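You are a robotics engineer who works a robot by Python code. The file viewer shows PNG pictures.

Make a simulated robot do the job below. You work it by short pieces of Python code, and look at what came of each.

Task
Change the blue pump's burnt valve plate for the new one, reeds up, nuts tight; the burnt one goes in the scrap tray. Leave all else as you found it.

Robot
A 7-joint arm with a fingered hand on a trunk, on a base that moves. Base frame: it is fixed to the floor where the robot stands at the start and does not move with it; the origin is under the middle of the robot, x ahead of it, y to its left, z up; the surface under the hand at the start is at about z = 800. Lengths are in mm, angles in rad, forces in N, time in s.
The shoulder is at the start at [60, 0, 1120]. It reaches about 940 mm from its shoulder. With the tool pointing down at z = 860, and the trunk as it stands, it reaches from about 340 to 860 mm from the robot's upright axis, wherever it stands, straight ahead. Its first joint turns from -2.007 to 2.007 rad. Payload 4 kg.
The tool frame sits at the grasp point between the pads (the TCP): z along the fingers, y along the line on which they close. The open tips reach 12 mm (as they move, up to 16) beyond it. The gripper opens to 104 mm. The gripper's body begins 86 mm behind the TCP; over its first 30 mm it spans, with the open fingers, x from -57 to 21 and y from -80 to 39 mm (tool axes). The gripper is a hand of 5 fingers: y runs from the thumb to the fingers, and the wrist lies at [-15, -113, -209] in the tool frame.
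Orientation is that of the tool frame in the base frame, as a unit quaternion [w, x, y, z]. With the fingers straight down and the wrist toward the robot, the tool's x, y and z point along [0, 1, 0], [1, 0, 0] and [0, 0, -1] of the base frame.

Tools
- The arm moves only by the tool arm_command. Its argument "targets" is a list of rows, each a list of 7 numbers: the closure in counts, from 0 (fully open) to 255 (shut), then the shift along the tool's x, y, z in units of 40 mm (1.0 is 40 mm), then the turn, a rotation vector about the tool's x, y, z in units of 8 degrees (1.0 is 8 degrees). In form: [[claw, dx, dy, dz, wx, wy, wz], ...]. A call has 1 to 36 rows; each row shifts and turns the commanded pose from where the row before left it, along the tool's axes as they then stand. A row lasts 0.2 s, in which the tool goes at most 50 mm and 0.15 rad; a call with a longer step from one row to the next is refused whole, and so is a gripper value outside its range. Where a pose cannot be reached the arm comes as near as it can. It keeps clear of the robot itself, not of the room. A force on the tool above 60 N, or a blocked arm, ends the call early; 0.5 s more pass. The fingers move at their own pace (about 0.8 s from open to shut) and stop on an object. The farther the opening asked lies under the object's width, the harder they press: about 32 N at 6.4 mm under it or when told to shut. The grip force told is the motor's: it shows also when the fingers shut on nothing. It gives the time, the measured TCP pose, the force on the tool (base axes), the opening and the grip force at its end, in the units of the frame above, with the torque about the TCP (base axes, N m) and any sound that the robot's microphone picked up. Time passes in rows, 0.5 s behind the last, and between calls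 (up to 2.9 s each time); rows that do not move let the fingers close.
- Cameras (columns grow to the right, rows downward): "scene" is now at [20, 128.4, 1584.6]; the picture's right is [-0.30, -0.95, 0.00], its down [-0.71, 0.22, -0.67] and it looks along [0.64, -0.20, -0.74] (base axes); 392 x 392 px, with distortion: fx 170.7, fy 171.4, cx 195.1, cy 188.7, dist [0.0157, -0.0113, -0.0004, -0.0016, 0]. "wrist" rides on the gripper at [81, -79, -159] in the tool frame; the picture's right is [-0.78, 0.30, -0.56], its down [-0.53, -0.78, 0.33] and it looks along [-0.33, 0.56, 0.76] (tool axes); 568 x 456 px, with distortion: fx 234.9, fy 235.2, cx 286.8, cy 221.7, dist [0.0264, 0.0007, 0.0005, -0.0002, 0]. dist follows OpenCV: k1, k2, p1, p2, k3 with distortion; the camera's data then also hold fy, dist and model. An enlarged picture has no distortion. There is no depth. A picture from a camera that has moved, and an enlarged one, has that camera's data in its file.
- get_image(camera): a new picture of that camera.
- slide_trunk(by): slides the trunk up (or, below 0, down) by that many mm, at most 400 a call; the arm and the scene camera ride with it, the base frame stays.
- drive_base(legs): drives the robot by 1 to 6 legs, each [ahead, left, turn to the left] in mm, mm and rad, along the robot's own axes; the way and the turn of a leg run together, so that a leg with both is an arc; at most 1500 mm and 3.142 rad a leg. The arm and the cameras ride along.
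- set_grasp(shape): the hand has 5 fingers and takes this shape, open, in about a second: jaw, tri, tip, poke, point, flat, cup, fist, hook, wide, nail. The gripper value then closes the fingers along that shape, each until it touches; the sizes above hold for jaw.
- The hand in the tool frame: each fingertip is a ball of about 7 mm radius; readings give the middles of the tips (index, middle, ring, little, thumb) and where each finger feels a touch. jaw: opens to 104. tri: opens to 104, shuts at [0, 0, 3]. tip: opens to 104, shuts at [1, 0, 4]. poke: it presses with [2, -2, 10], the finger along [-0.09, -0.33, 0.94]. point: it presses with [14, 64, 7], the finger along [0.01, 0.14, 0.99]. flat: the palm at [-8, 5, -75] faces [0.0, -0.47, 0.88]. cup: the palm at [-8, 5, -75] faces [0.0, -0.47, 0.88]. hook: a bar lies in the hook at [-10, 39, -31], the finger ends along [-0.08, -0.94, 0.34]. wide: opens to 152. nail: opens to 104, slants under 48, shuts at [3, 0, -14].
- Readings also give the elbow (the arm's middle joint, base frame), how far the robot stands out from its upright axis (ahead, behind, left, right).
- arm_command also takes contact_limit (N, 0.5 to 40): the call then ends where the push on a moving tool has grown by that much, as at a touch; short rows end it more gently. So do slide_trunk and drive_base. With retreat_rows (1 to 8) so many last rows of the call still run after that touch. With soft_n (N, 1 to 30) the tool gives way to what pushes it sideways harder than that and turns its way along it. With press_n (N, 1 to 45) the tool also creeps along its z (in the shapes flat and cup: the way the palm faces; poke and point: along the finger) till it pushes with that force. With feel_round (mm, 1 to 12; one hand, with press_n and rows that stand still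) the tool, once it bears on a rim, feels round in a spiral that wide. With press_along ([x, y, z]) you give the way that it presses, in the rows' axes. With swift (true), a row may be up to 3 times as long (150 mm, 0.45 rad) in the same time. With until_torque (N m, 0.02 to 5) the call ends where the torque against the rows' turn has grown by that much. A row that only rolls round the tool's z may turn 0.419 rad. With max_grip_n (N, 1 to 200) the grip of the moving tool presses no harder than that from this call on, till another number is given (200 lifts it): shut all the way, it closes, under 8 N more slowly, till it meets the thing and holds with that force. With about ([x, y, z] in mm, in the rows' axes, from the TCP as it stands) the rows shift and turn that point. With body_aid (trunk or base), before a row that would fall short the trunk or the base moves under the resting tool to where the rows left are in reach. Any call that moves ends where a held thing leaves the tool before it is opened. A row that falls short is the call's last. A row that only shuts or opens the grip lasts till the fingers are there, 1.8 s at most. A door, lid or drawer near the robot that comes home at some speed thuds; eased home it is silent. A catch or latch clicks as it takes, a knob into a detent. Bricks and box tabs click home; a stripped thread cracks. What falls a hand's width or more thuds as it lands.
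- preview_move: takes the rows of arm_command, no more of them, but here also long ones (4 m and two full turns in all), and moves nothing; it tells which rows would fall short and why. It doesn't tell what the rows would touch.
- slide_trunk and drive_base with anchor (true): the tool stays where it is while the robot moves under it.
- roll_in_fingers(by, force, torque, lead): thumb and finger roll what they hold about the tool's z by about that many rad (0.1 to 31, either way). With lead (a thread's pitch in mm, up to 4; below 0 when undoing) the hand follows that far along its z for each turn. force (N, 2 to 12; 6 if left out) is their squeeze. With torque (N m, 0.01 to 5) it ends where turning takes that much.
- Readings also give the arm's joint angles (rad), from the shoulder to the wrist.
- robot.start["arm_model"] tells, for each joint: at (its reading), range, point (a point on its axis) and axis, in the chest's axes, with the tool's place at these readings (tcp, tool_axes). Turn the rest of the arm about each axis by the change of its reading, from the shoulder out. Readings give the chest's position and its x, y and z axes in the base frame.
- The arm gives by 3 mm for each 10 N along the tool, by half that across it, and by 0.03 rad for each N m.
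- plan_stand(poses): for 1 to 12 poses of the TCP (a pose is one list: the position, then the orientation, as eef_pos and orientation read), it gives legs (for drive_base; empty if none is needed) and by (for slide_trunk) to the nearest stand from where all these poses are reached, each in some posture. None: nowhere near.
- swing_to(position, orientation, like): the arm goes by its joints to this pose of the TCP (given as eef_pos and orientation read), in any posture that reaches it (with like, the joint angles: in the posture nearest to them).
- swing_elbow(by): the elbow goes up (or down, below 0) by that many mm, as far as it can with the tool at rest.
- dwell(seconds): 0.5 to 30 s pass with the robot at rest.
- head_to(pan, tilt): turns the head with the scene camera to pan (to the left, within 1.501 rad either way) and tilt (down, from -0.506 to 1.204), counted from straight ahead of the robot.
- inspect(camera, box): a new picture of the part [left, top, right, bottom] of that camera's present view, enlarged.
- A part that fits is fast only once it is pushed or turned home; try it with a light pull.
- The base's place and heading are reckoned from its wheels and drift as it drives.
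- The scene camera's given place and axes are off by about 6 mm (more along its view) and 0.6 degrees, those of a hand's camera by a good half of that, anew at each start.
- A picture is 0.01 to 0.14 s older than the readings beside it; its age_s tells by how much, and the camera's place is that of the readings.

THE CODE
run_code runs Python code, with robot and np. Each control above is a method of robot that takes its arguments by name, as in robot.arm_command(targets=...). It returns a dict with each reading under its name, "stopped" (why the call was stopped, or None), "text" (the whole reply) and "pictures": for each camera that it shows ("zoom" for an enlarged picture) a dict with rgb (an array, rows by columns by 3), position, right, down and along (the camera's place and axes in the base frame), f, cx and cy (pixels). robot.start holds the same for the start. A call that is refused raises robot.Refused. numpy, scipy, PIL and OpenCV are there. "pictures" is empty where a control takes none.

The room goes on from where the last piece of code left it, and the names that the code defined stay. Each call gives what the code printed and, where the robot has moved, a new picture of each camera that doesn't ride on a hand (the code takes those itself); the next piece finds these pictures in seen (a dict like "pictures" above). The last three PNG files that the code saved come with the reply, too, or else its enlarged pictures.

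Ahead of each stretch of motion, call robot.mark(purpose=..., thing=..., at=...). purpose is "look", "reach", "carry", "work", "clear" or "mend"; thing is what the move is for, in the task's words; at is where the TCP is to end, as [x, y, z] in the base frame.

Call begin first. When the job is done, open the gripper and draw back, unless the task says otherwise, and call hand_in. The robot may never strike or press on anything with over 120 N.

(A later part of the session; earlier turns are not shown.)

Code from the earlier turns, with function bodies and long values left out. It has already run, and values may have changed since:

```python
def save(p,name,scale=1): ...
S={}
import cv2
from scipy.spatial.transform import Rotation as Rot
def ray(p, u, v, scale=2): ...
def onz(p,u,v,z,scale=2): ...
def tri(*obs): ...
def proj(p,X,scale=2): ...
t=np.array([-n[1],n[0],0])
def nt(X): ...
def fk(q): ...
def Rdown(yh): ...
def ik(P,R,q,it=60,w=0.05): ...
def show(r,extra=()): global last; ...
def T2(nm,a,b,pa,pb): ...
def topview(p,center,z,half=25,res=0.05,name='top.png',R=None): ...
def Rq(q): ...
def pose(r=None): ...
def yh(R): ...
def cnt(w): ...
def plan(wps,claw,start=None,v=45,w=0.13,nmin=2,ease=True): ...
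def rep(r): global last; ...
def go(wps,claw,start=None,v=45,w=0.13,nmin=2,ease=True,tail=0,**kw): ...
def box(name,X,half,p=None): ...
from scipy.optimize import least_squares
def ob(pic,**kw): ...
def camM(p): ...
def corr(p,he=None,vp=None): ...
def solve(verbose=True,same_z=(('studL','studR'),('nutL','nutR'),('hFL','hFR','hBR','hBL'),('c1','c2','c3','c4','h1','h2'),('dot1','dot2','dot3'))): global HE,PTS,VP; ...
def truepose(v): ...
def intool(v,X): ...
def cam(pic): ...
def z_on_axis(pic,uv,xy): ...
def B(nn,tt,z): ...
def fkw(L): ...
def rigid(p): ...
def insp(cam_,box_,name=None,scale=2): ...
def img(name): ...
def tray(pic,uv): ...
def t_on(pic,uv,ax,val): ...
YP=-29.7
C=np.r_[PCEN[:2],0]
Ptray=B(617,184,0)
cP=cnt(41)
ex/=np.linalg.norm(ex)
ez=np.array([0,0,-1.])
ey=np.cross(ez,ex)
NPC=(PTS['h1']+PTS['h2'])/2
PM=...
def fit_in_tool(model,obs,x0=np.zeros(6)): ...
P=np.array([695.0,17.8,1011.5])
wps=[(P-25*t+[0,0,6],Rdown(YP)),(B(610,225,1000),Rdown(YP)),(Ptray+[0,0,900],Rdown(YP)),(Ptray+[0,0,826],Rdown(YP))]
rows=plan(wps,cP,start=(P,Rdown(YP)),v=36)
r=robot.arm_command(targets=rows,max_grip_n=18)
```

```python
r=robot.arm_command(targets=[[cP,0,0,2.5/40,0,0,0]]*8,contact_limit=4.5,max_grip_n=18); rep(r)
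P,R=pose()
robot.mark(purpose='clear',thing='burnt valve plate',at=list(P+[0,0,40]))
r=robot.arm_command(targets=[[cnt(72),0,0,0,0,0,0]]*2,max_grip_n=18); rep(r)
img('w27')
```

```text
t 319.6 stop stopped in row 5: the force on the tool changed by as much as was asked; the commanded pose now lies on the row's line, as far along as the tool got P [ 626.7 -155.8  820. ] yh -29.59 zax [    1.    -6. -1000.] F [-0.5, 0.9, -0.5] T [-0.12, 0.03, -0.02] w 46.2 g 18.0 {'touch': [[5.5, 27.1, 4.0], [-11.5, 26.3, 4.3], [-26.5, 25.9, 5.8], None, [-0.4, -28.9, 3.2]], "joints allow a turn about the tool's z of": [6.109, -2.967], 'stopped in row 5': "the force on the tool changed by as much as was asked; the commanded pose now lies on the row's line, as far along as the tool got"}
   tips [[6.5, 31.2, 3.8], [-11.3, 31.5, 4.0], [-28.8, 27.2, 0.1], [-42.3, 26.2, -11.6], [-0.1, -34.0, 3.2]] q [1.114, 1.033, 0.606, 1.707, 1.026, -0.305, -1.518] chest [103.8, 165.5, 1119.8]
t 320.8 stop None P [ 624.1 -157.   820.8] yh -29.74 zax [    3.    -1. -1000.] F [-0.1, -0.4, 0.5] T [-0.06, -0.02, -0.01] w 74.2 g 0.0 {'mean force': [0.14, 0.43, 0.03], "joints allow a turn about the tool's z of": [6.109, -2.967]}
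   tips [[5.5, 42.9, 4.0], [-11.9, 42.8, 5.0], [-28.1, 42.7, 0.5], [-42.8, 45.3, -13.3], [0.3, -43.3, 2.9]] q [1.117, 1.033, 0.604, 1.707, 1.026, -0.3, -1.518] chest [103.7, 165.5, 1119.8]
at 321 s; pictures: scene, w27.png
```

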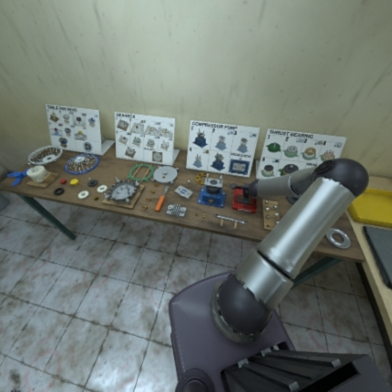

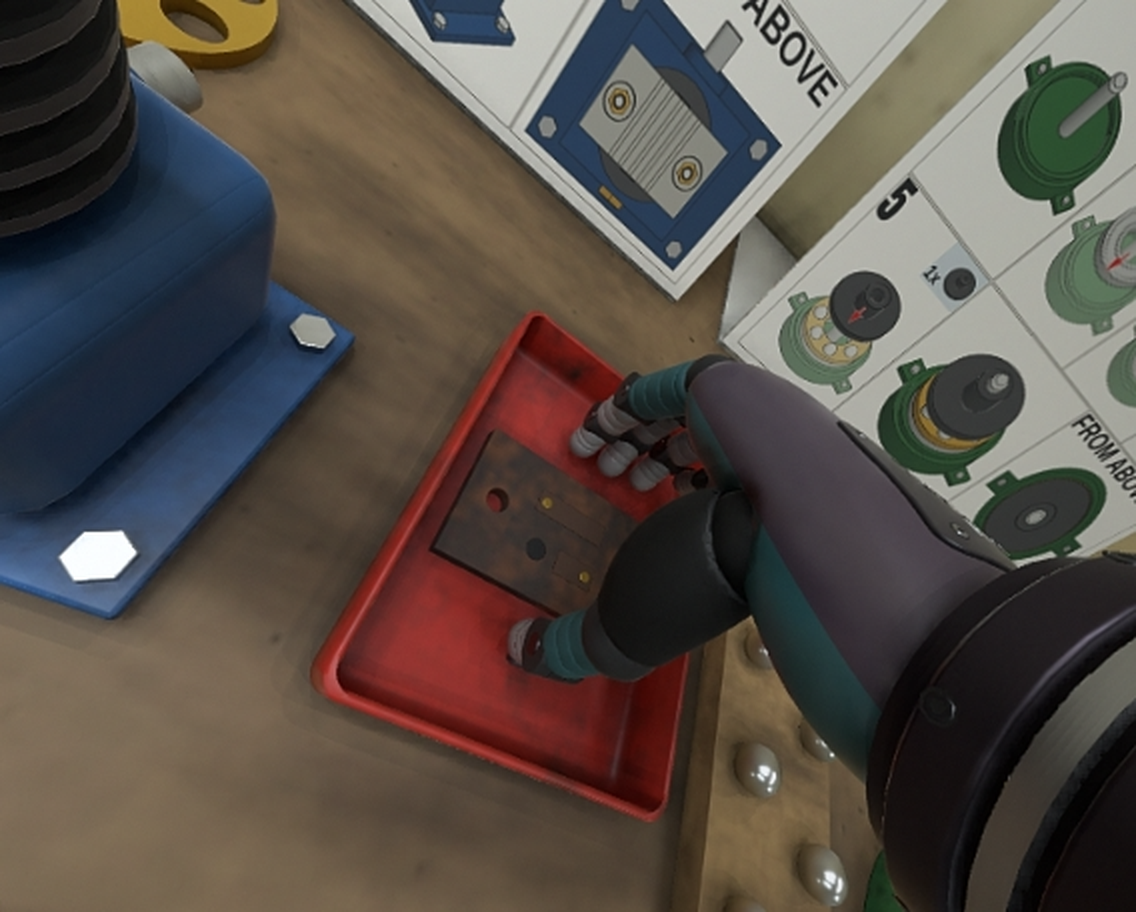

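```python
YN=np.degrees(np.arctan2(ex[1],ex[0]))-90; OFF=16.5
Pn=np.r_[(NPC+OFF*ex+0.3*ey)[:2],0]; print(YN,Pn,nt(Pn))
P0=np.array([625.4,-156.3,820.4])
robot.mark(purpose='reach',thing='new valve plate',at=list(Pn+[0,0,816]))
wps=[(P0+[0,0,60],Rdown(YP)),(B(603,222,1003),Rdown(-33)),(B(588,365,1022),Rdown(-40)),(B(590,520,1000),Rdown(-48)),(Pn+[0,0,868],Rdown(YN))]
rows=plan(wps,cnt(72),start=(P0,Rdown(YP)),v=44); print(len(rows),robot.preview_move(targets=rows)['text'])
r=robot.arm_command(targets=rows); rep(r)
r=robot.set_grasp(shape='tri'); rep(r)
img('w28'); box('w28_plate',NPC,100)
```

```text
-51.02694092415882 [791.34 171.49   0.  ] [593.85 550.43   0.  ]
18 every row is in reach
fingertips at the last pose, as now bent (base frame): [[822.0, 141.0, 864.0], [809.0, 130.0, 864.0], [796.0, 120.0, 868.0], [785.0, 109.0, 880.0], [763.0, 205.0, 864.0]]
t 325.6 stop None P [792.  169.6 866.9] yh -51.36 zax [    3.    -1. -1000.] F [-0.1, -0.3, 0.1] T [-0.01, -0.01, 0.01] w 74.0 g 0.1 {"joints allow a turn about the tool's z of": [1.396, -1.047]}
   tips [[5.5, 42.9, 4.0], [-11.9, 42.8, 5.0], [-28.1, 42.7, 0.5], [-42.8, 45.3, -13.3], [0.3, -43.3, 2.9]] q [0.188, 1.07, 0.571, 1.326, 1.709, -0.983, -1.243] chest [104.0, 168.4, 1120.0]
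t 326.5 stop None P [792.  169.6 866.9] yh -51.36 zax [    3.    -1. -1000.] F [-0.4, -0.5, 0.0] T [0.01, 0.04, 0.02] w 96.7 g 0.0 {}
   tips [[8.8, 58.6, 2.7], [-8.4, 58.1, 3.8], [-25.0, -7.4, -50.2], [-36.7, -10.1, -57.5], [-0.2, -59.2, 2.2]] q [0.188, 1.07, 0.571, 1.326, 1.709, -0.983, -1.243] chest [104.0, 168.4, 1120.0]
at 327 s; pictures: scene, w28.png, w28_plate.png
```

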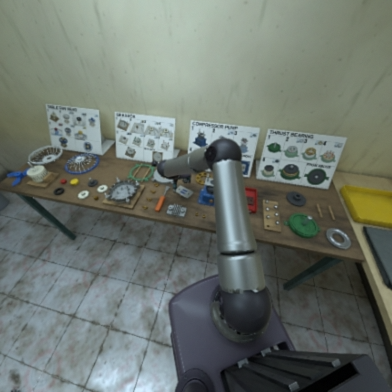

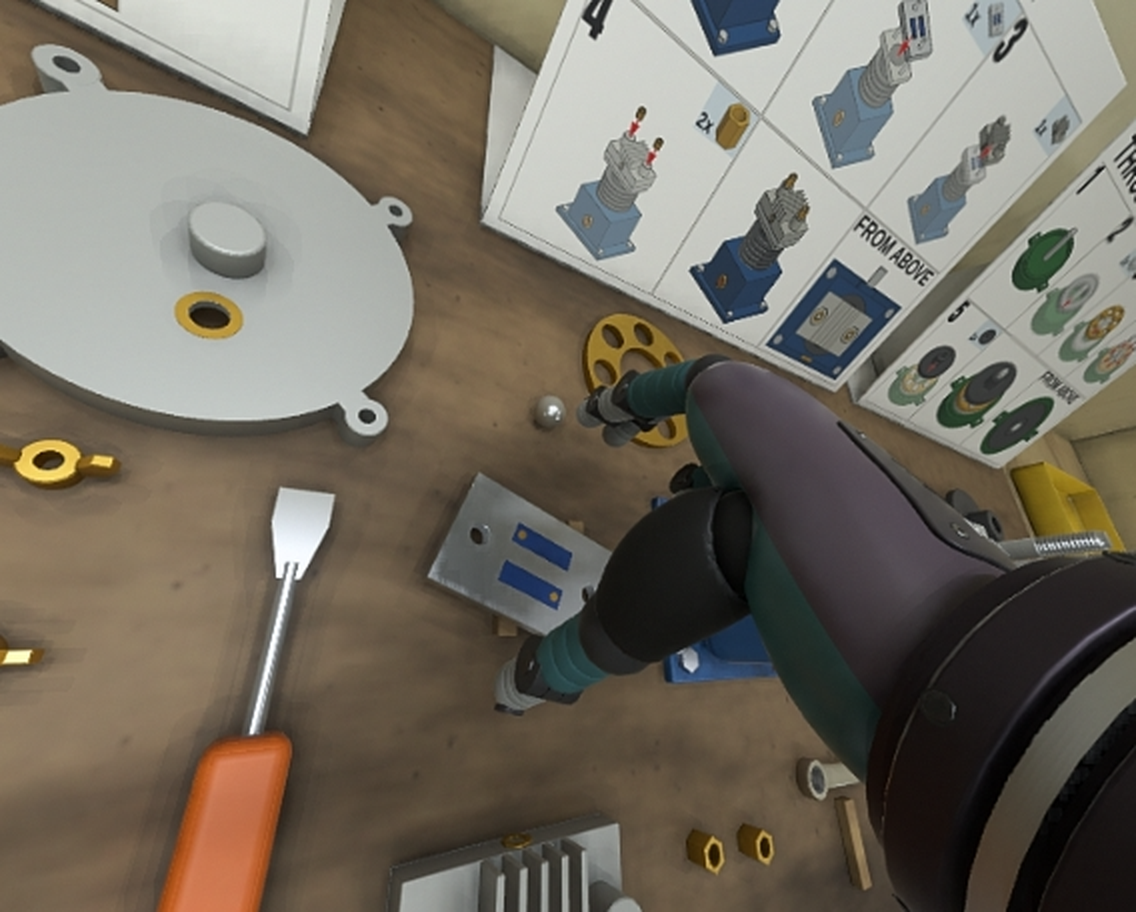

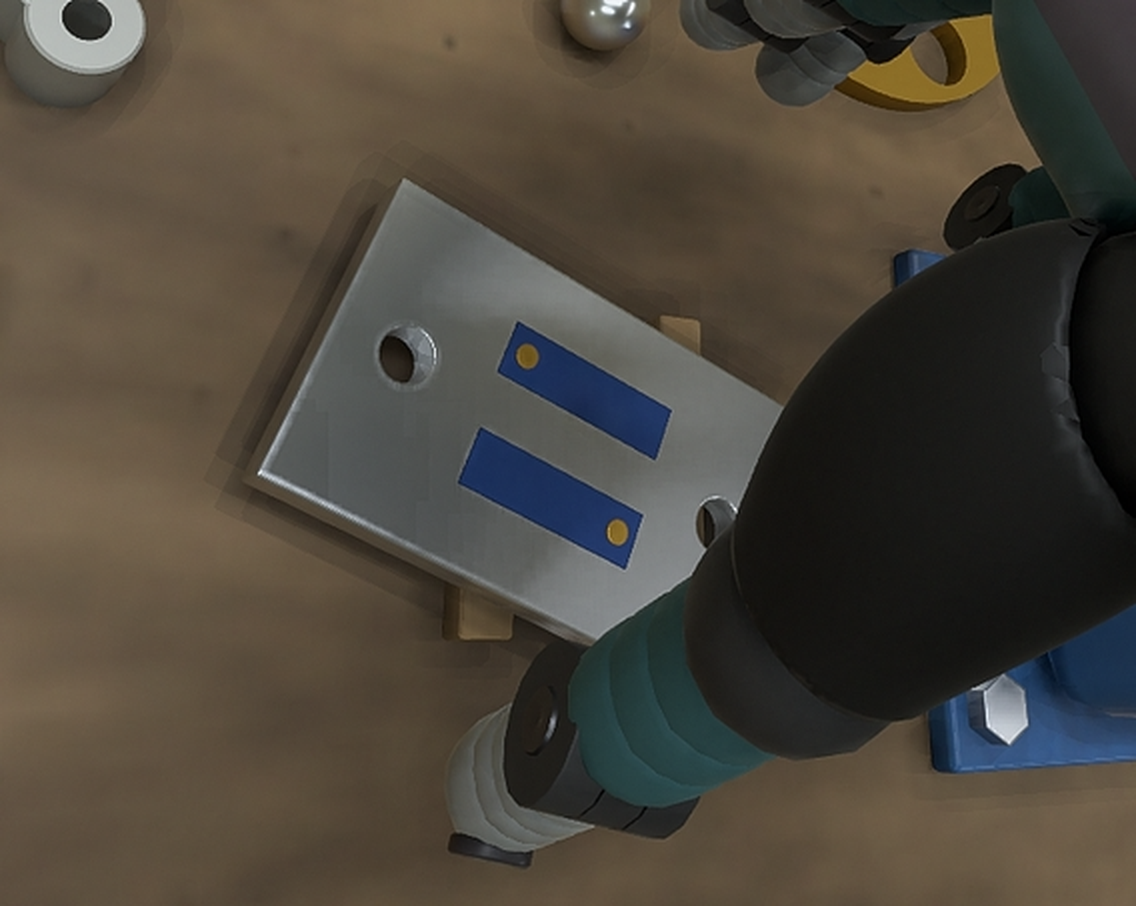

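```python
ob('w28_plate',h1=(406,356),c1=(258,474),c2=(405,178),riv=(618,531),riv2=(527,355),boltFL=(1006,711))
ob('w28',nL=(714,855),nR=(764,847))
solve(False); Pt,Rt=truepose('w28'); NPC=(PTS['h1']+PTS['h2'])/2; ex=(PTS['h1']-PTS['h2']); ex/=np.linalg.norm(ex); ey=np.cross(ez,ex); YN=np.degrees(np.arctan2(ex[1],ex[0]))-90
print(Pt,yh(Rt),Rt[:,2],NPC,YN)
OFF=16.0; Pn=np.r_[(NPC+OFF*ex+0.3*ey)[:2],0]; zg=NPC[2]-4+3.3
go([(Pn+[0,0,840],Rdown(YN)),(Pn+[0,0,zg],Rdown(YN))],(0,cnt(70),0,0.6),start=(Pt,Rt),v=14,max_grip_n=28)
img('w29'); box('w29_plate',NPC+10*ex,100)
```

```text
cost 70.21520750329474 HE [ 0.46 -1.25 -1.87] [-7.38 -1.35 -0.46] sd [0.36 0.45 0.76] [1.59 1.19 1.89]
[(('hFRb', 'w1_pump'), [2.1, -1.5]), (('hFR', 'w8_pump'), [2.9, -2.2]), (('hFLb', 'w11_pump'), [2.2, -0.6]), (('c2', 'w5_all'), [0.3, 2.5])]
[791.63 169.59 867.6 ] -51.35327360218176 [ 0. -0. -1.] [778.57 160.94 816.88] -51.115518405403
6 rows
t 331.0 stop None P [789.4 170.8 816.5] yh -50.74 zax [    1.    -2. -1000.] F [0.7, 1.0, -0.1] T [0.0, 0.01, -0.02] w 68.0 g 0.0 {"joints allow a turn about the tool's z of": [1.222, -0.873]}
   tips [[8.1, 42.3, 3.9], [-9.3, 42.3, 3.6], [-24.7, -6.9, -54.8], [-35.6, -8.0, -62.4], [0.1, -42.3, 2.9]] q [0.152, 1.154, 0.508, 1.309, 1.658, -0.923, -1.169] chest [104.3, 166.5, 1118.7]
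at 331 s; pictures: scene, w29.png, w29_plate.png
```

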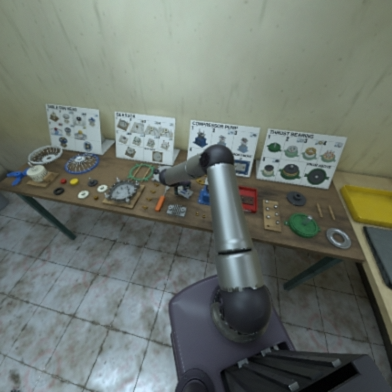

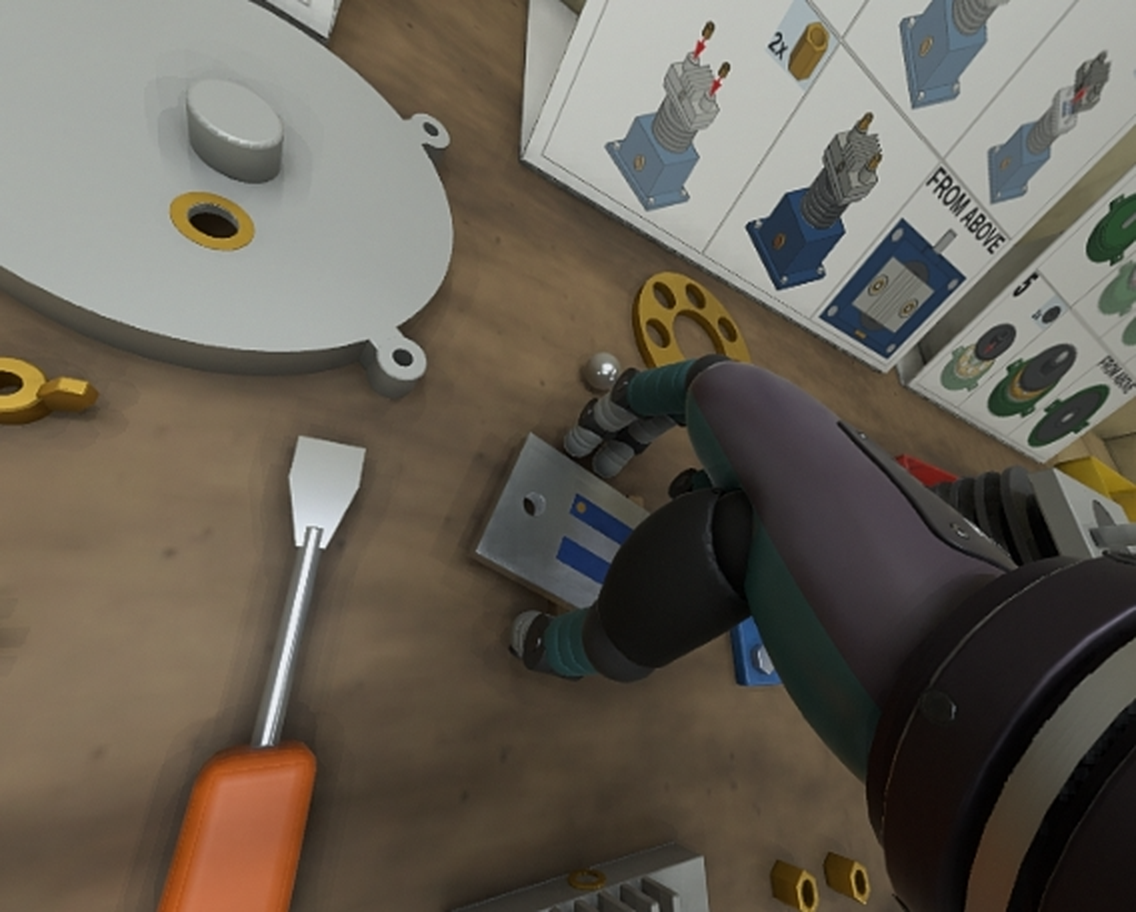

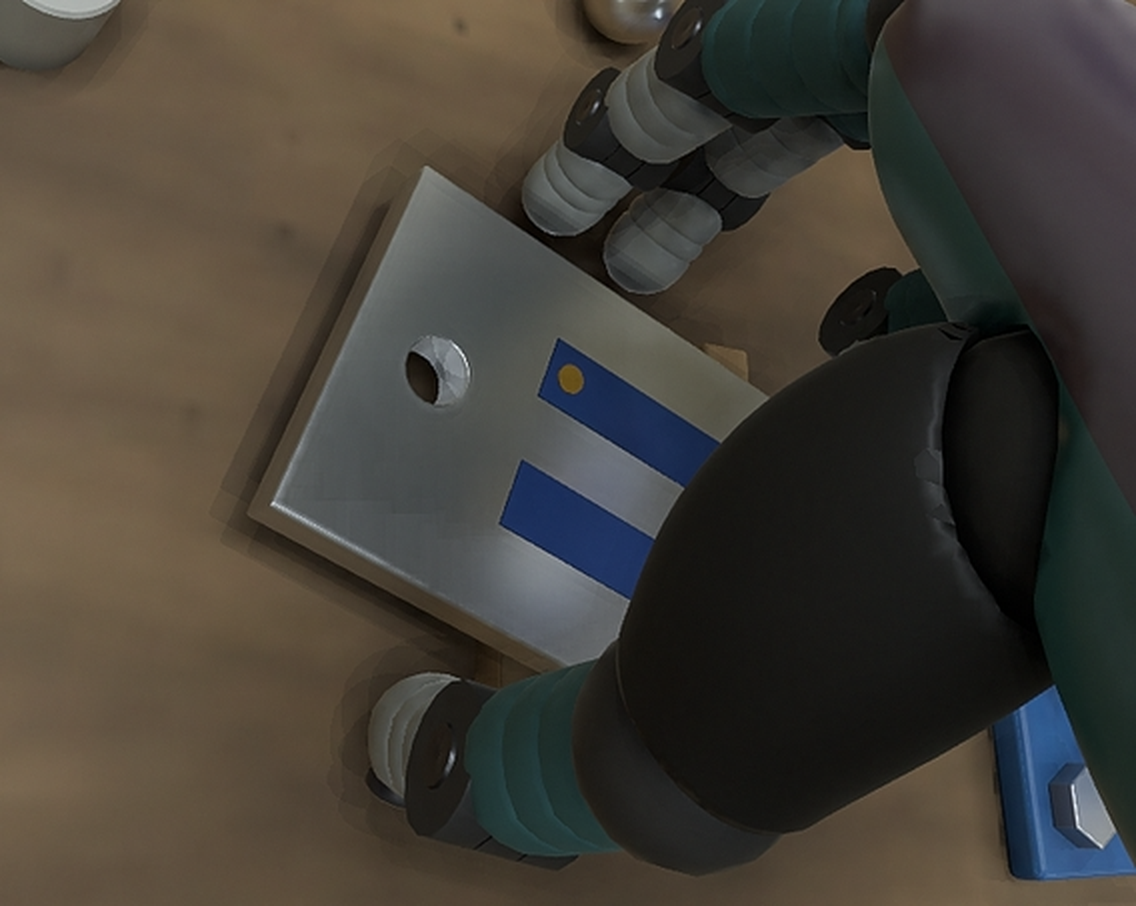

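```python
PM.update(FL=(47.5,-27.65,0),BL=(47.6,27.7,0),rA=(17,15,-0.5),rAb=(17,5,-0.5))
ob('w29_plate',h1=(437,371),c1=(272,505),c2=(426,166),riv2=(571,379)); ob('w29',nL=(806,890),nR=(858,882),boltFL=(767,660))
solve(False); print(intool('w29',(PTS['h1']+PTS['h2'])/2),intool('w29',PTS['h1']))
```

```text
cost 72.02643640533782 HE [ 0.43 -1.26 -1.89] [-7.43 -1.23 -0.42] sd [0.36 0.43 0.73] [1.47 1.1  1.68]
[(('hFRb', 'w1_pump'), [2.1, -1.5]), (('hFR', 'w8_pump'), [2.9, -2.2]), (('hFLb', 'w11_pump'), [2.2, -0.6]), (('c2', 'w5_all'), [0.3, 2.5]), (('s2a', 'w0_span'), [-0.3, -2.0])]
[-15.45   1.17   0.14] [18.53  1.36  0.12]
at 331 s; pictures: none, as the robot has not moved
```

```python
r=robot.arm_command(targets=[[cnt(58),0.5/40,1.3/40,0.4/40,0,0,0]]+[[255,0,0,0,0,0,0]]*2,max_grip_n=28); rep(r)
robot.mark(purpose='carry',thing='new valve plate',at=list(C+Rdown(YP)@[16,0,0]+[0,0,944]))
r=robot.arm_command(targets=[[255,0,0,-d/40,0,0,0] for d in (4,8,12,8)],max_grip_n=28); rep(r)
img('w30'); P,R=pose(); box('w30_plate',P+R@[0,0,0],100)
```

```text
t 332.8 stop None P [792.4 170.  815.7] yh -50.74 zax [    1.     3. -1000.] F [1.0, 0.7, 0.6] T [0.04, 0.01, 0.03] w 44.6 g 27.7 {'mean force': [0.51, 0.16, 0.39], 'touch': [[8.9, 27.8, 3.8], [-8.4, 28.0, 4.2], None, None, [-0.2, -28.5, 3.5]], "joints allow a turn about the tool's z of": [1.222, -0.873]}
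   tips [[7.6, 31.5, 3.7], [-9.5, 31.8, 3.9], [-25.4, -7.4, -62.7], [-36.1, -7.8, -67.8], [-0.1, -32.4, 1.4]] q [0.152, 1.157, 0.51, 1.302, 1.658, -0.923, -1.175] chest [104.3, 166.5, 1118.7]
t 334.1 stop None P [790.  169.9 848. ] yh -50.74 zax [    2.     1. -1000.] F [0.0, -0.3, -2.7] T [0.01, -0.05, -0.03] w 44.0 g 28.2 {'touch': [[8.7, 28.1, 3.5], [-9.0, 26.8, 3.7], None, None, [0.5, -28.7, 3.5]], "joints allow a turn about the tool's z of": [1.396, -1.047]}
   tips [[7.6, 31.5, 3.7], [-9.5, 31.8, 3.9], [-25.4, -5.1, -65.1], [-37.1, -4.9, -72.4], [-0.1, -32.4, 1.4]] q [0.171, 1.096, 0.536, 1.326, 1.695, -0.949, -1.216] chest [104.5, 166.5, 1118.7]
at 334 s; pictures: scene, w30.png, w30_plate.png
```

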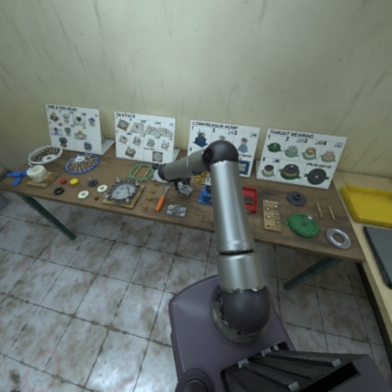

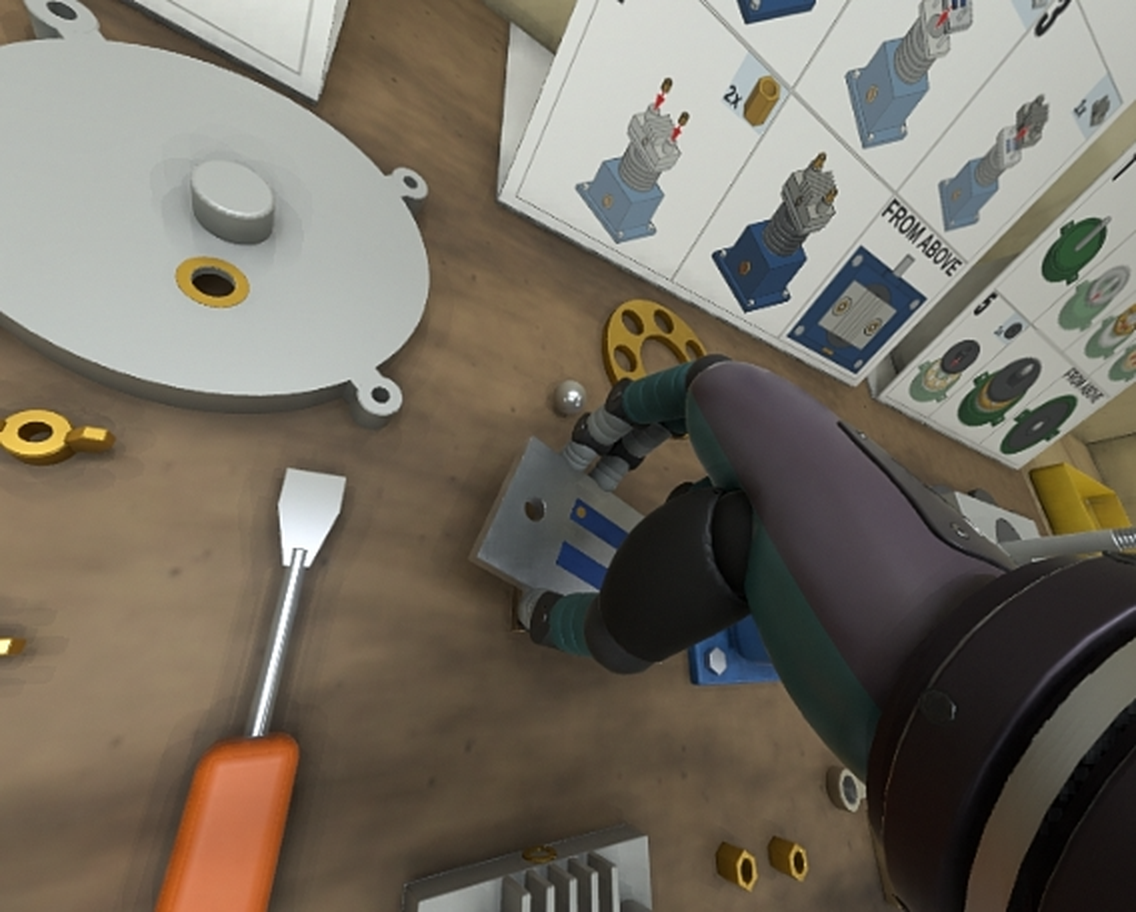

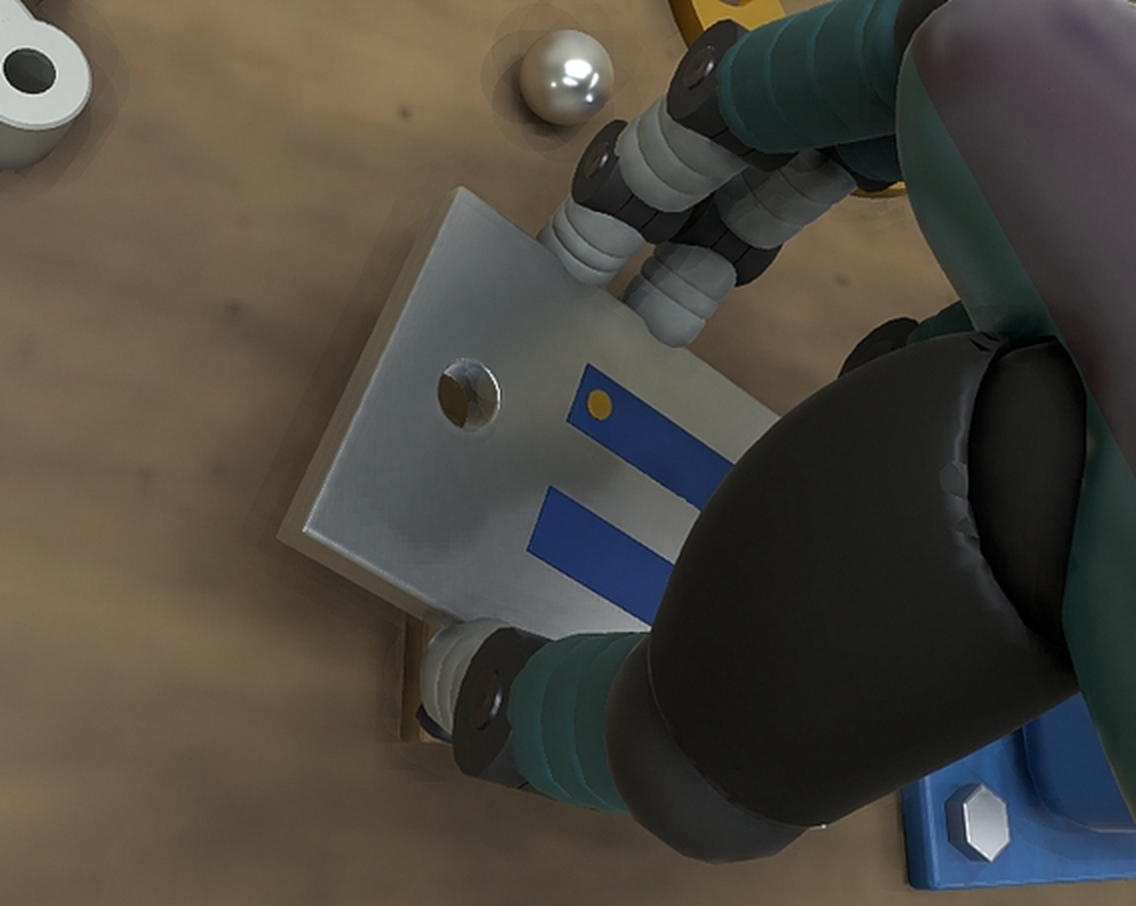

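```python
NPC=(PTS['h1']+PTS['h2'])/2; ex=(PTS['h1']-PTS['h2']); ex/=np.linalg.norm(ex); ey=np.cross(ez,ex); E=np.array([ex,ey,ez])
def pm(pic,uv,dz): return E@(onz(cam(pic),*uv,NPC[2]-dz)-NPC)
PN={k:pm('w29_plate',uv,dz) for k,uv,dz in [('FL',(272,505),0),('BL',(426,166),0),('hL',(437,371),0),('rB',(571,379),-0.75),('a1',(558,338),-0.4),('a2',(538,396),-0.4),('b1',(521,460),-0.4),('b2',(499,524),-0.4),('FLb',(247,512),8)]}
print(PN)
x29=fit_in_tool(PN,[('w29_plate',k,uv) for k,uv in dict(FL=(272,505),BL=(426,166),hL=(437,371),rB=(571,379),a1=(558,338),a2=(538,396),b1=(521,460),b2=(499,524),FLb=(247,512)).items()])
x30=fit_in_tool(PN,[('w30_plate',k,uv) for k,uv in dict(FL=(304,530),BL=(460,186),hL=(469,395),rB=(599,404),a1=(587,363),a2=(567,421),b1=(549,486),b2=(527,550),FLb=(277,537)).items()])
```

```text
{'FL': array([ 47.55, -27.65,   0.  ]), 'BL': array([47.8 , 27.66,  0.  ]), 'hL': array([33.84,  0.08,  0.  ]), 'rB': array([13.85, 10.13, -0.75]), 'a1': array([17.99, 15.04, -0.4 ]), 'a2': array([17.88,  4.98, -0.4 ]), 'b1': array([17.02, -5.09, -0.4 ]), 'b2': array([ 16.93, -15.  ,  -0.4 ]), 'FLb': array([ 47.73, -27.39,   8.  ])}
in tool [-15.45   1.17   0.14] deg [0.1  0.   0.31] sd [0.28 0.35 0.6 ] [0.62 0.56 0.19] res [-0. -0.  0. -0. -0. -0. -0.  0. -0.  0. -0.  0. -0.  0. -0.  0.  0.  0.]
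in tool [-16.2   -0.77   0.93] deg [0.06 2.97 0.39] sd [0.29 0.35 0.59] [0.59 0.53 0.19] res [ 0.5  0.7 -0.1  0.4 -0.6  0.1  0.2  0.2 -0.  -0.5 -0.2  0.1  0.5 -0.2  0.3  0.4 -0.5 -1.2]
at 334 s; pictures: none, as the robot has not moved
```

```python
def tool_for(xin,Pobj,Robj):
    Rt=Robj@Rot.from_rotvec(xin[3:]).as_matrix().T; return np.array(Pobj)-Rt@xin[:3],Rt
PCEN=(PTS['studL']+PTS['studR'])/2; C=np.r_[PCEN[:2],0]; d=PTS['studL']-PTS['studR']; YP=np.degrees(np.arctan2(d[1],d[0]))-90; print(PCEN,YP)
Pa,Ra=tool_for(x30,C+[0,0,1004.5],Rdown(YP)); print(Pa,yh(Ra))
P0=np.array([791.1,169.8,847.9]); R0_=Rdown(-50.9)
Rm=lambda f: Rot.from_rotvec(f*Rot.from_matrix(Ra@R0_.T).as_rotvec()).as_matrix()@R0_
wps=[(B(592,540,930),Rm(.2)),(B(590,490,1015),Rm(.55)),(Pa+25*t+[0,0,16],Rm(.95)),(Pa,Ra)]
rows=plan(wps,255,start=(P0,R0_),v=34); print(len(rows),robot.preview_move(targets=rows)['text'])
r=robot.arm_command(targets=rows,max_grip_n=28); rep(r)
img('w31'); P,R=pose(); box('w31_plate',P+R@[5,0,10],100); insp('wrist',[20,170,225,420],'w31_left')
```

```text
[692.77  14.57 990.12] -29.805492911036445
[ 701.41   28.32 1004.59] -29.4151987559252
12 every row is in reach
fingertips at the last pose, as now bent (base frame): [[733.0, 21.0, 1000.0], [725.0, 6.0, 1001.0], [686.0, 13.0, 1070.0], [681.0, 3.0, 1077.0], [673.0, 46.0, 1001.0]]
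t 336.9 stop None P [ 701.9   28.1 1005.6] yh -29.43 zax [ -22.  -41. -999.] F [-0.2, 0.1, -2.9] T [0.07, -0.05, 0.0] w 43.5 g 28.6 {'touch': [[8.5, 28.8, 4.6], [-9.6, 28.0, 4.2], None, None, [0.0, -28.1, 2.7]], "joints allow a turn about the tool's z of": [2.269, -0.698]}
   tips [[7.6, 31.5, 3.7], [-9.5, 31.8, 3.9], [-24.4, -5.4, -66.0], [-37.1, -4.9, -72.4], [-1.0, -32.3, 2.6]] q [0.768, 0.616, 0.77, 1.728, 1.881, -0.644, -1.922] chest [104.3, 167.4, 1118.5]
at 337 s; pictures: scene, w31.png, w31_plate.png, w31_left.png
```

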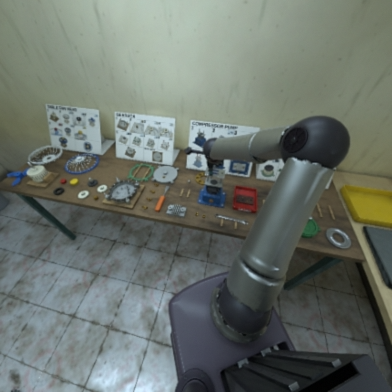

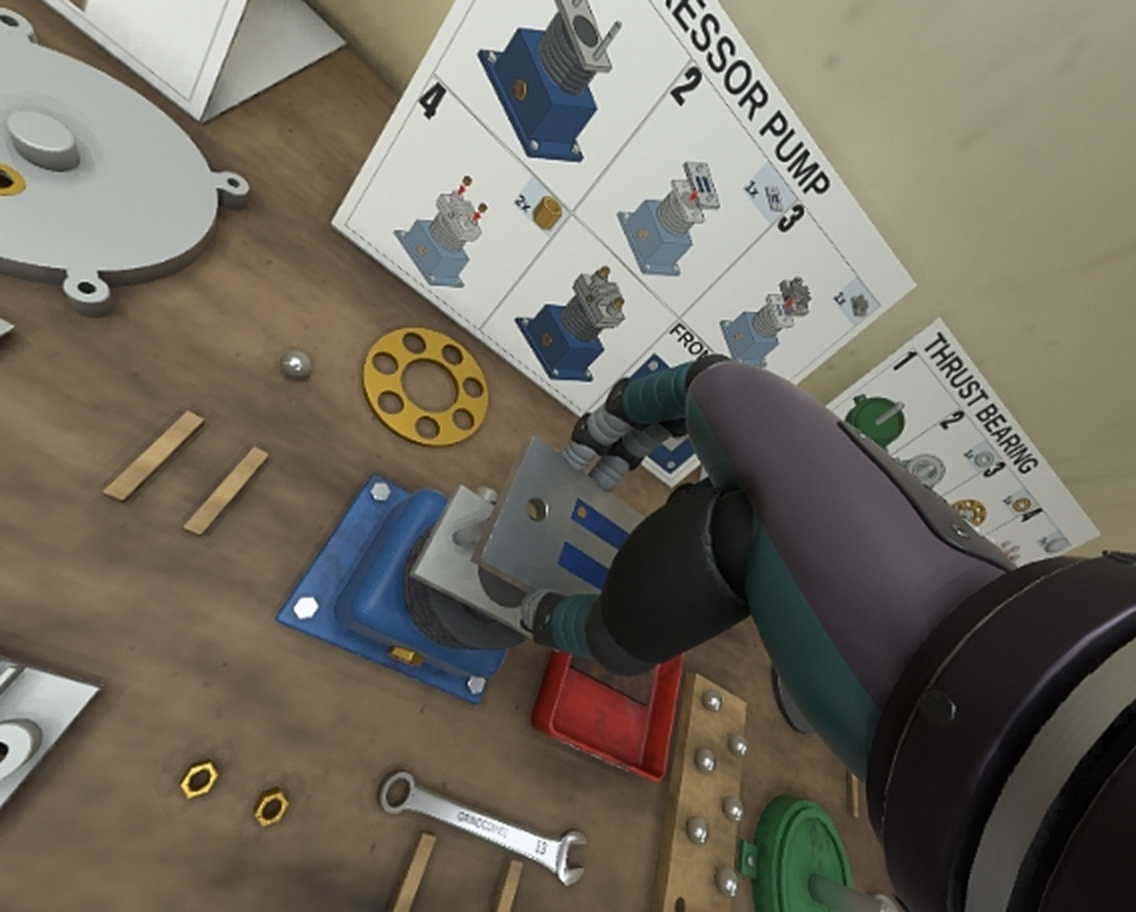

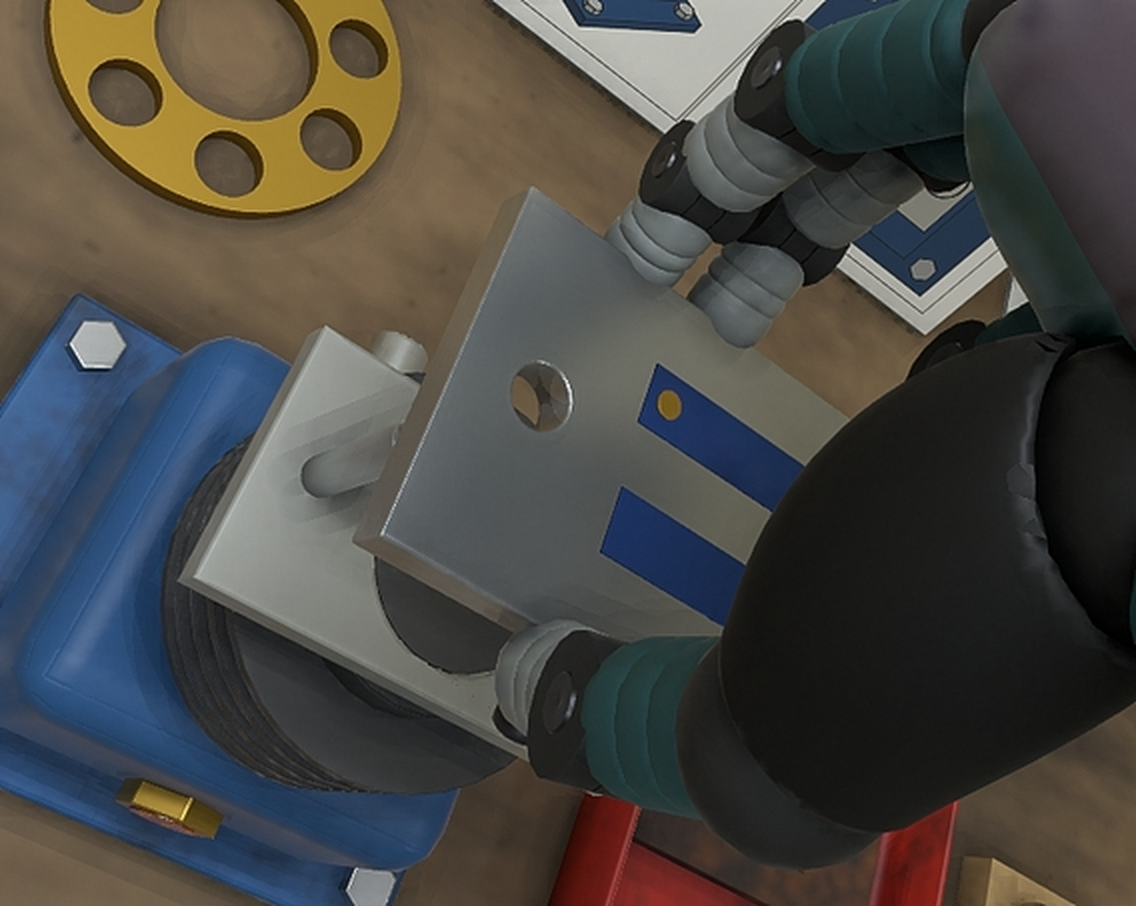

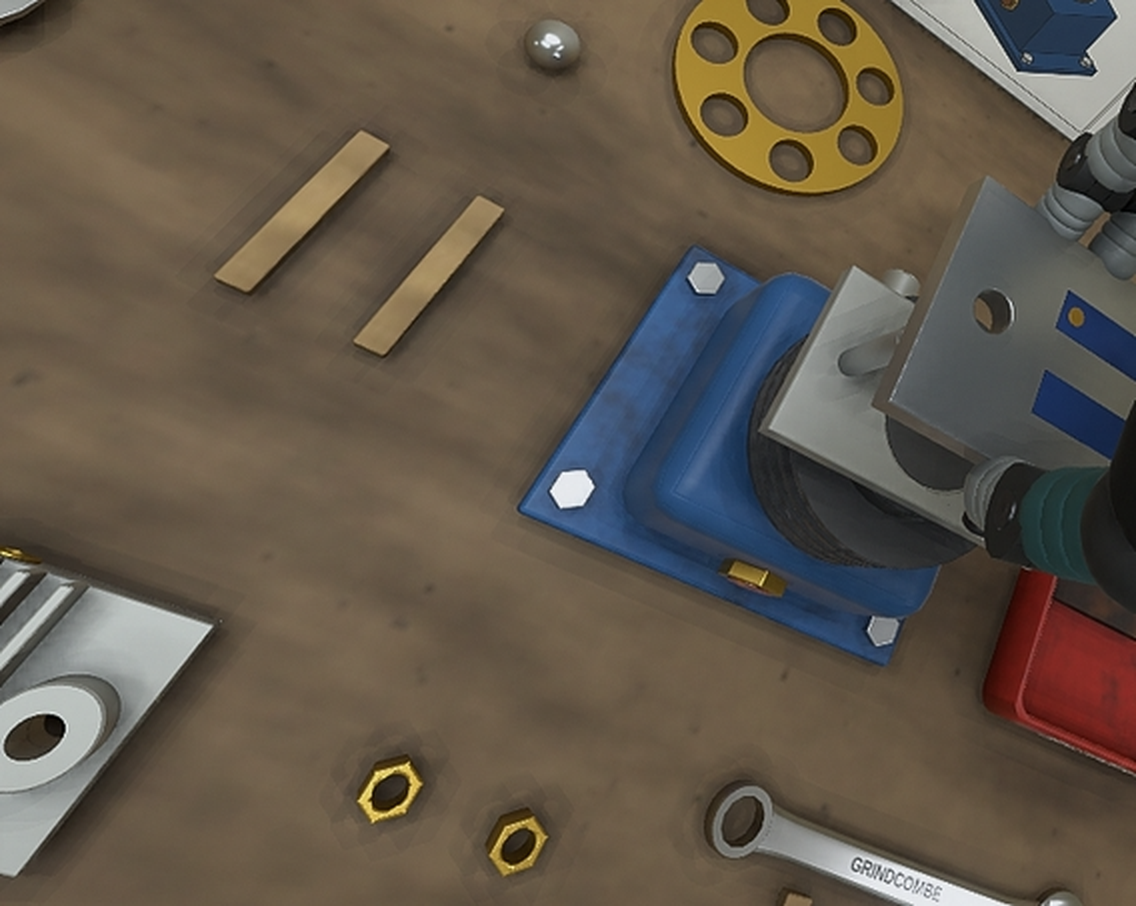

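```python
ob('w31_plate',boltBL=(97,344),fFL=(193,579),fBL=(326,325)); ob('w31_left',boltFL=(572,489),boltFR=(883,630),nL=(390,792),nR=(518,845),ring=(742,820))
ob('w25_pump',boltBL=(112,328),boltFR=(369,815),fFL=(164,520),fBL=(287,295)); ob('w25',boltFL=(300,604),nL=(196,772),nR=(268,801),ring=(395,787),h1=(131,413),h2=(216,502))
solve(False); print(PTS['fFL'],PTS['fBL'])
x31=fit_in_tool(PN,[('w31_plate',k,uv) for k,uv in dict(FL=(381,537),BL=(533,187),hL=(542,396),rB=(670,405),a1=(658,363),a2=(638,422),b1=(622,486),b2=(600,553),FLb=(353,542)).items()])
def objpose(v,xin):
    Pt,Rt=truepose(v); return Pt+Rt@xin[:3],Rt@Rot.from_rotvec(xin[3:]).as_matrix()
Po,Ro=objpose('w31',x31); print(Po,yh(Ro),np.degrees(Rot.from_matrix(Rdown(YP).T@Ro).as_rotvec()))
for s,k in ((34,'studL'),(-34,'studR')): print(k,Rdown(YP).T@(Po+Ro@[s,0,8]-PTS[k]))
print(proj(cam('w31_plate'),np.r_[PTS['studL'][:2],936]))
```

```text
cost 75.75516668943163 HE [ 0.41 -1.21 -1.65] [-7.34 -1.12 -0.61] sd [0.36 0.42 0.72] [1.47 1.1  1.65]
[(('hFRb', 'w1_pump'), [2.1, -1.5]), (('hFR', 'w8_pump'), [2.9, -2.2]), (('hFLb', 'w11_pump'), [2.2, -0.6]), (('c2', 'w5_all'), [0.3, 2.5]), (('s2a', 'w0_span'), [-0.3, -2.0])]
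[693.68  66.9  935.82] [737.04  42.53 936.9 ]
in tool [-17.06  -0.03   1.87] deg [-0.61  4.67 -0.69] sd [0.3  0.35 0.59] [0.59 0.51 0.19] res [ 0.8  0.3 -0.6 -0.2 -0.1  1.7  0.2 -0.6  0.  -0.3  0.5 -0.  -0.2  1.2  0.3 -0.7 -0.9 -1.3]
[ 693.53   12.64 1005.08] -28.70389010605841 [-0.67  1.96 -1.11]
studL [-1.14  1.1  -8.23]
studR [-1.06  2.42 -5.98]
[[320.9  476.67]]
at 337 s; pictures: none, as the robot has not moved
```

```python
old=S['w31_plate']; P,R=pose(); u,v=proj(S['w31'],P+R@[5,0,10],1)[0]
p=insp('wrist',[round(u-100),round(v-80),round(u+100),round(v+80)],None); print(np.abs(p['rgb'].astype(int)-old['rgb']).mean())
a=cv2.cvtColor(old['rgb'],cv2.COLOR_RGB2GRAY);b=cv2.cvtColor(p['rgb'],cv2.COLOR_RGB2GRAY)
pts=np.array([[[190,268]],[[266,93]],[[271,198]],[[335,202]],[[300,276]]],np.float32); print(cv2.calcOpticalFlowPyrLK(a,b,pts,None)[0][:,0]-pts[:,0])
insp('wrist',[228,210,328,300],'w31_z')
```

```text
1.5868143000756563
[[-0.    0.  ]
 [ 0.02 -0.14]
 [-0.02 -0.03]
 [-0.    0.01]
 [ 0.05 -0.01]]
at 337 s; pictures: w31_z.png
```

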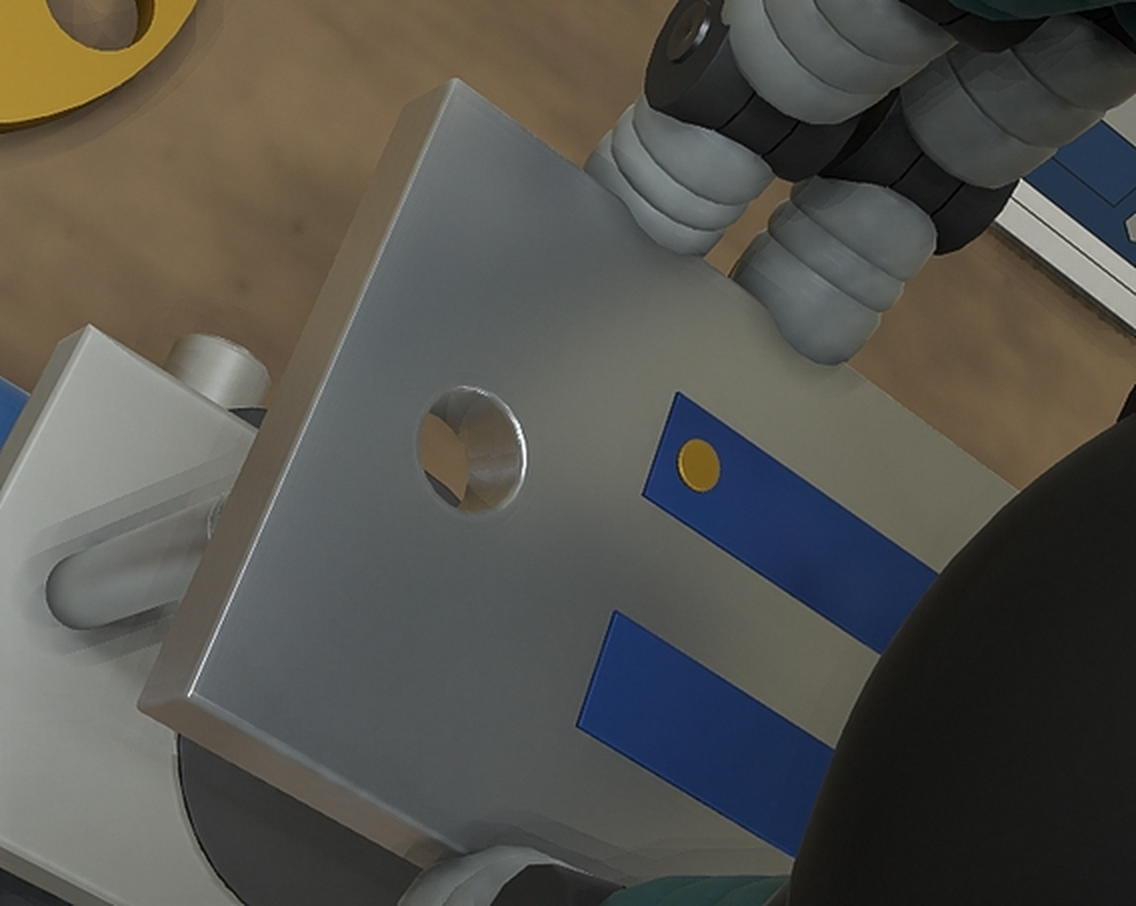

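```python
def fit_in_tool(model,obs,x0=np.zeros(6),prior=None):
    def res(x):
        Rm=Rot.from_rotvec(x[3:]).as_matrix(); r=[]
        for pic,k,uv in obs:
            p=S[pic]; X=p['tcp']+Rq(p['quat'])@(x[:3]+Rm@np.array(model[k],float)); r+=list((proj(corr(p),X)[0]-uv)/max(1,p['f']/1500))
        if prior: r+=list((x[:3]+Rm@np.array(prior[0])-np.array(prior[1]))/np.array(prior[2]))
        return np.array(r)
    o=least_squares(res,x0); sd=np.sqrt(np.diag(np.linalg.inv(o.jac.T@o.jac)))*1.0
    print('in tool',o.x[:3],'deg',np.degrees(o.x[3:]),'sd',sd[:3],np.degrees(sd[3:]),'res',np.round(o.fun,1)); return o.x
NPC=(PTS['h1']+PTS['h2'])/2; ex=(PTS['h1']-PTS['h2']); ex/=np.linalg.norm(ex); ey=np.cross(ez,ex); E=np.array([ex,ey,ez])
PN={k:pm('w29_plate',uv,dz) for k,uv,dz in [('FL',(272,505),0),('BL',(426,166),0),('hL',(437,371),0),('rB',(571,379),-0.75),('a1',(558,338),-0.4),('a2',(538,396),-0.4),('b1',(521,460),-0.4),('b2',(499,524),-0.4),('FLb',(247,512),8)]}
o31=[('w31_plate',k,uv) for k,uv in dict(FL=(381,537),BL=(533,187),hL=(542,396),rB=(670,405),a1=(658,363),a2=(638,422),b1=(622,486),b2=(600,553),FLb=(353,542)).items()]
o31+=[('w31_z',k,uv) for k,uv in dict(FL=(189,697),BL=(456,78),hL=(471,450),rB=(699,465),a1=(678,392),a2=(643,494),b1=(615,610),b2=(577,727),FLb=(138,707)).items()]
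for pr in (None,((16,0,3.9),(0,-0.3,3.8),(0.4,0.6,0.4))):
    x31=fit_in_tool(PN,o31,prior=pr)
    Po,Ro=objpose('w31',x31); print(Po,yh(Ro),np.degrees(Rot.from_matrix(Rdown(YP).T@Ro).as_rotvec()))
    for s,k in ((34,'studL'),(-34,'studR')): print(k,Rdown(YP).T@(Po+Ro@[s,0,8]-PTS[k]))
print(proj(cam('w31_z'),np.r_[PTS['studL'][:2],936]),proj(cam('w31_z'),PTS['studL']))
```

```text
in tool [-16.84  -0.29   1.45] deg [-0.08  4.73 -0.58] sd [0.12 0.15 0.24] [0.24 0.21 0.08] res [ 1.1 -0.4 -1.1 -0.4 -0.1  1.3 -0.  -0.4 -0.3 -0.1  0.4  0.  -0.1  1.2  0.7 -0.7 -0.9 -1.5  0.7  1.3 -1.   0.4  1.6  1.6  0.6 -0.6 -0.2 -1.4  0.6
  1.3 -0.6  0.7 -0.1 -0.9 -1.6 -1.9]
[ 693.42   12.98 1005.48] -28.816419501900988 [-0.14  2.02 -0.99]
studL [-0.89  0.84 -8.67]
studR [-0.81  2.01 -6.34]
in tool [-16.78  -0.35   1.35] deg [-0.01  4.78 -0.57] sd [0.1  0.12 0.2 ] [0.21 0.2  0.07] res [ 1.2 -0.4 -1.1 -0.5 -0.1  1.3 -0.  -0.4 -0.3 -0.1  0.4  0.  -0.   1.2  0.8 -0.6 -1.  -1.5  0.7  1.2 -1.   0.1  1.6  1.5  0.5 -0.5 -0.2 -1.4  0.6
  1.4 -0.5  0.8 -0.  -0.7 -1.7 -1.8 -1.3 -0.4  0.2]
[ 693.4    13.06 1005.58] -28.82726471552662 [-0.07  2.07 -0.98]
studL [-0.82  0.77 -8.8 ]
studR [-0.74  1.93 -6.41]
[[ 81.18 592.12]] [[348.97 492.47]]
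at 337 s; pictures: none, as the robot has not moved
```

```python
Pt,Rt=truepose('w31')
P1,R1=tool_for(x31,C+[0,0,1001.5],Rdown(YP)); P2=P1-[0,0,17]
rows=plan([(P1,R1)],255,start=(Pt,Rt),v=2.5,w=0.02,ease=False)+plan([(P2,R1)],255,start=(P1,R1),v=3,ease=False)
r=robot.arm_command(targets=rows,max_grip_n=28,contact_limit=6); rep(r); print(P2)
img('w32'); insp('wrist',[228,210,328,300],'w32_z')
```

```text
t 338.9 stop None P [700.6  29.6 984.4] yh -30.56 zax [ -49.  -79. -996.] F [-1.5, -2.4, -2.3] T [0.0, -0.03, 0.01] w 43.2 g 28.2 {'touch': [[8.2, 26.4, 3.9], [-8.5, 28.3, 4.1], None, None, [-0.5, -27.5, 3.8]], "joints allow a turn about the tool's z of": [2.443, -0.698]}
   tips [[7.8, 31.5, 4.4], [-9.5, 31.8, 3.9], [-24.4, -5.4, -66.0], [-37.1, -4.9, -72.4], [-1.0, -32.3, 2.6]] q [0.696, 0.654, 0.716, 1.728, 1.801, -0.679, -1.833] chest [104.2, 167.2, 1118.5]
[701.59  28.92 984.44]
at 339 s; pictures: scene, w32.png, w32_z.png
```

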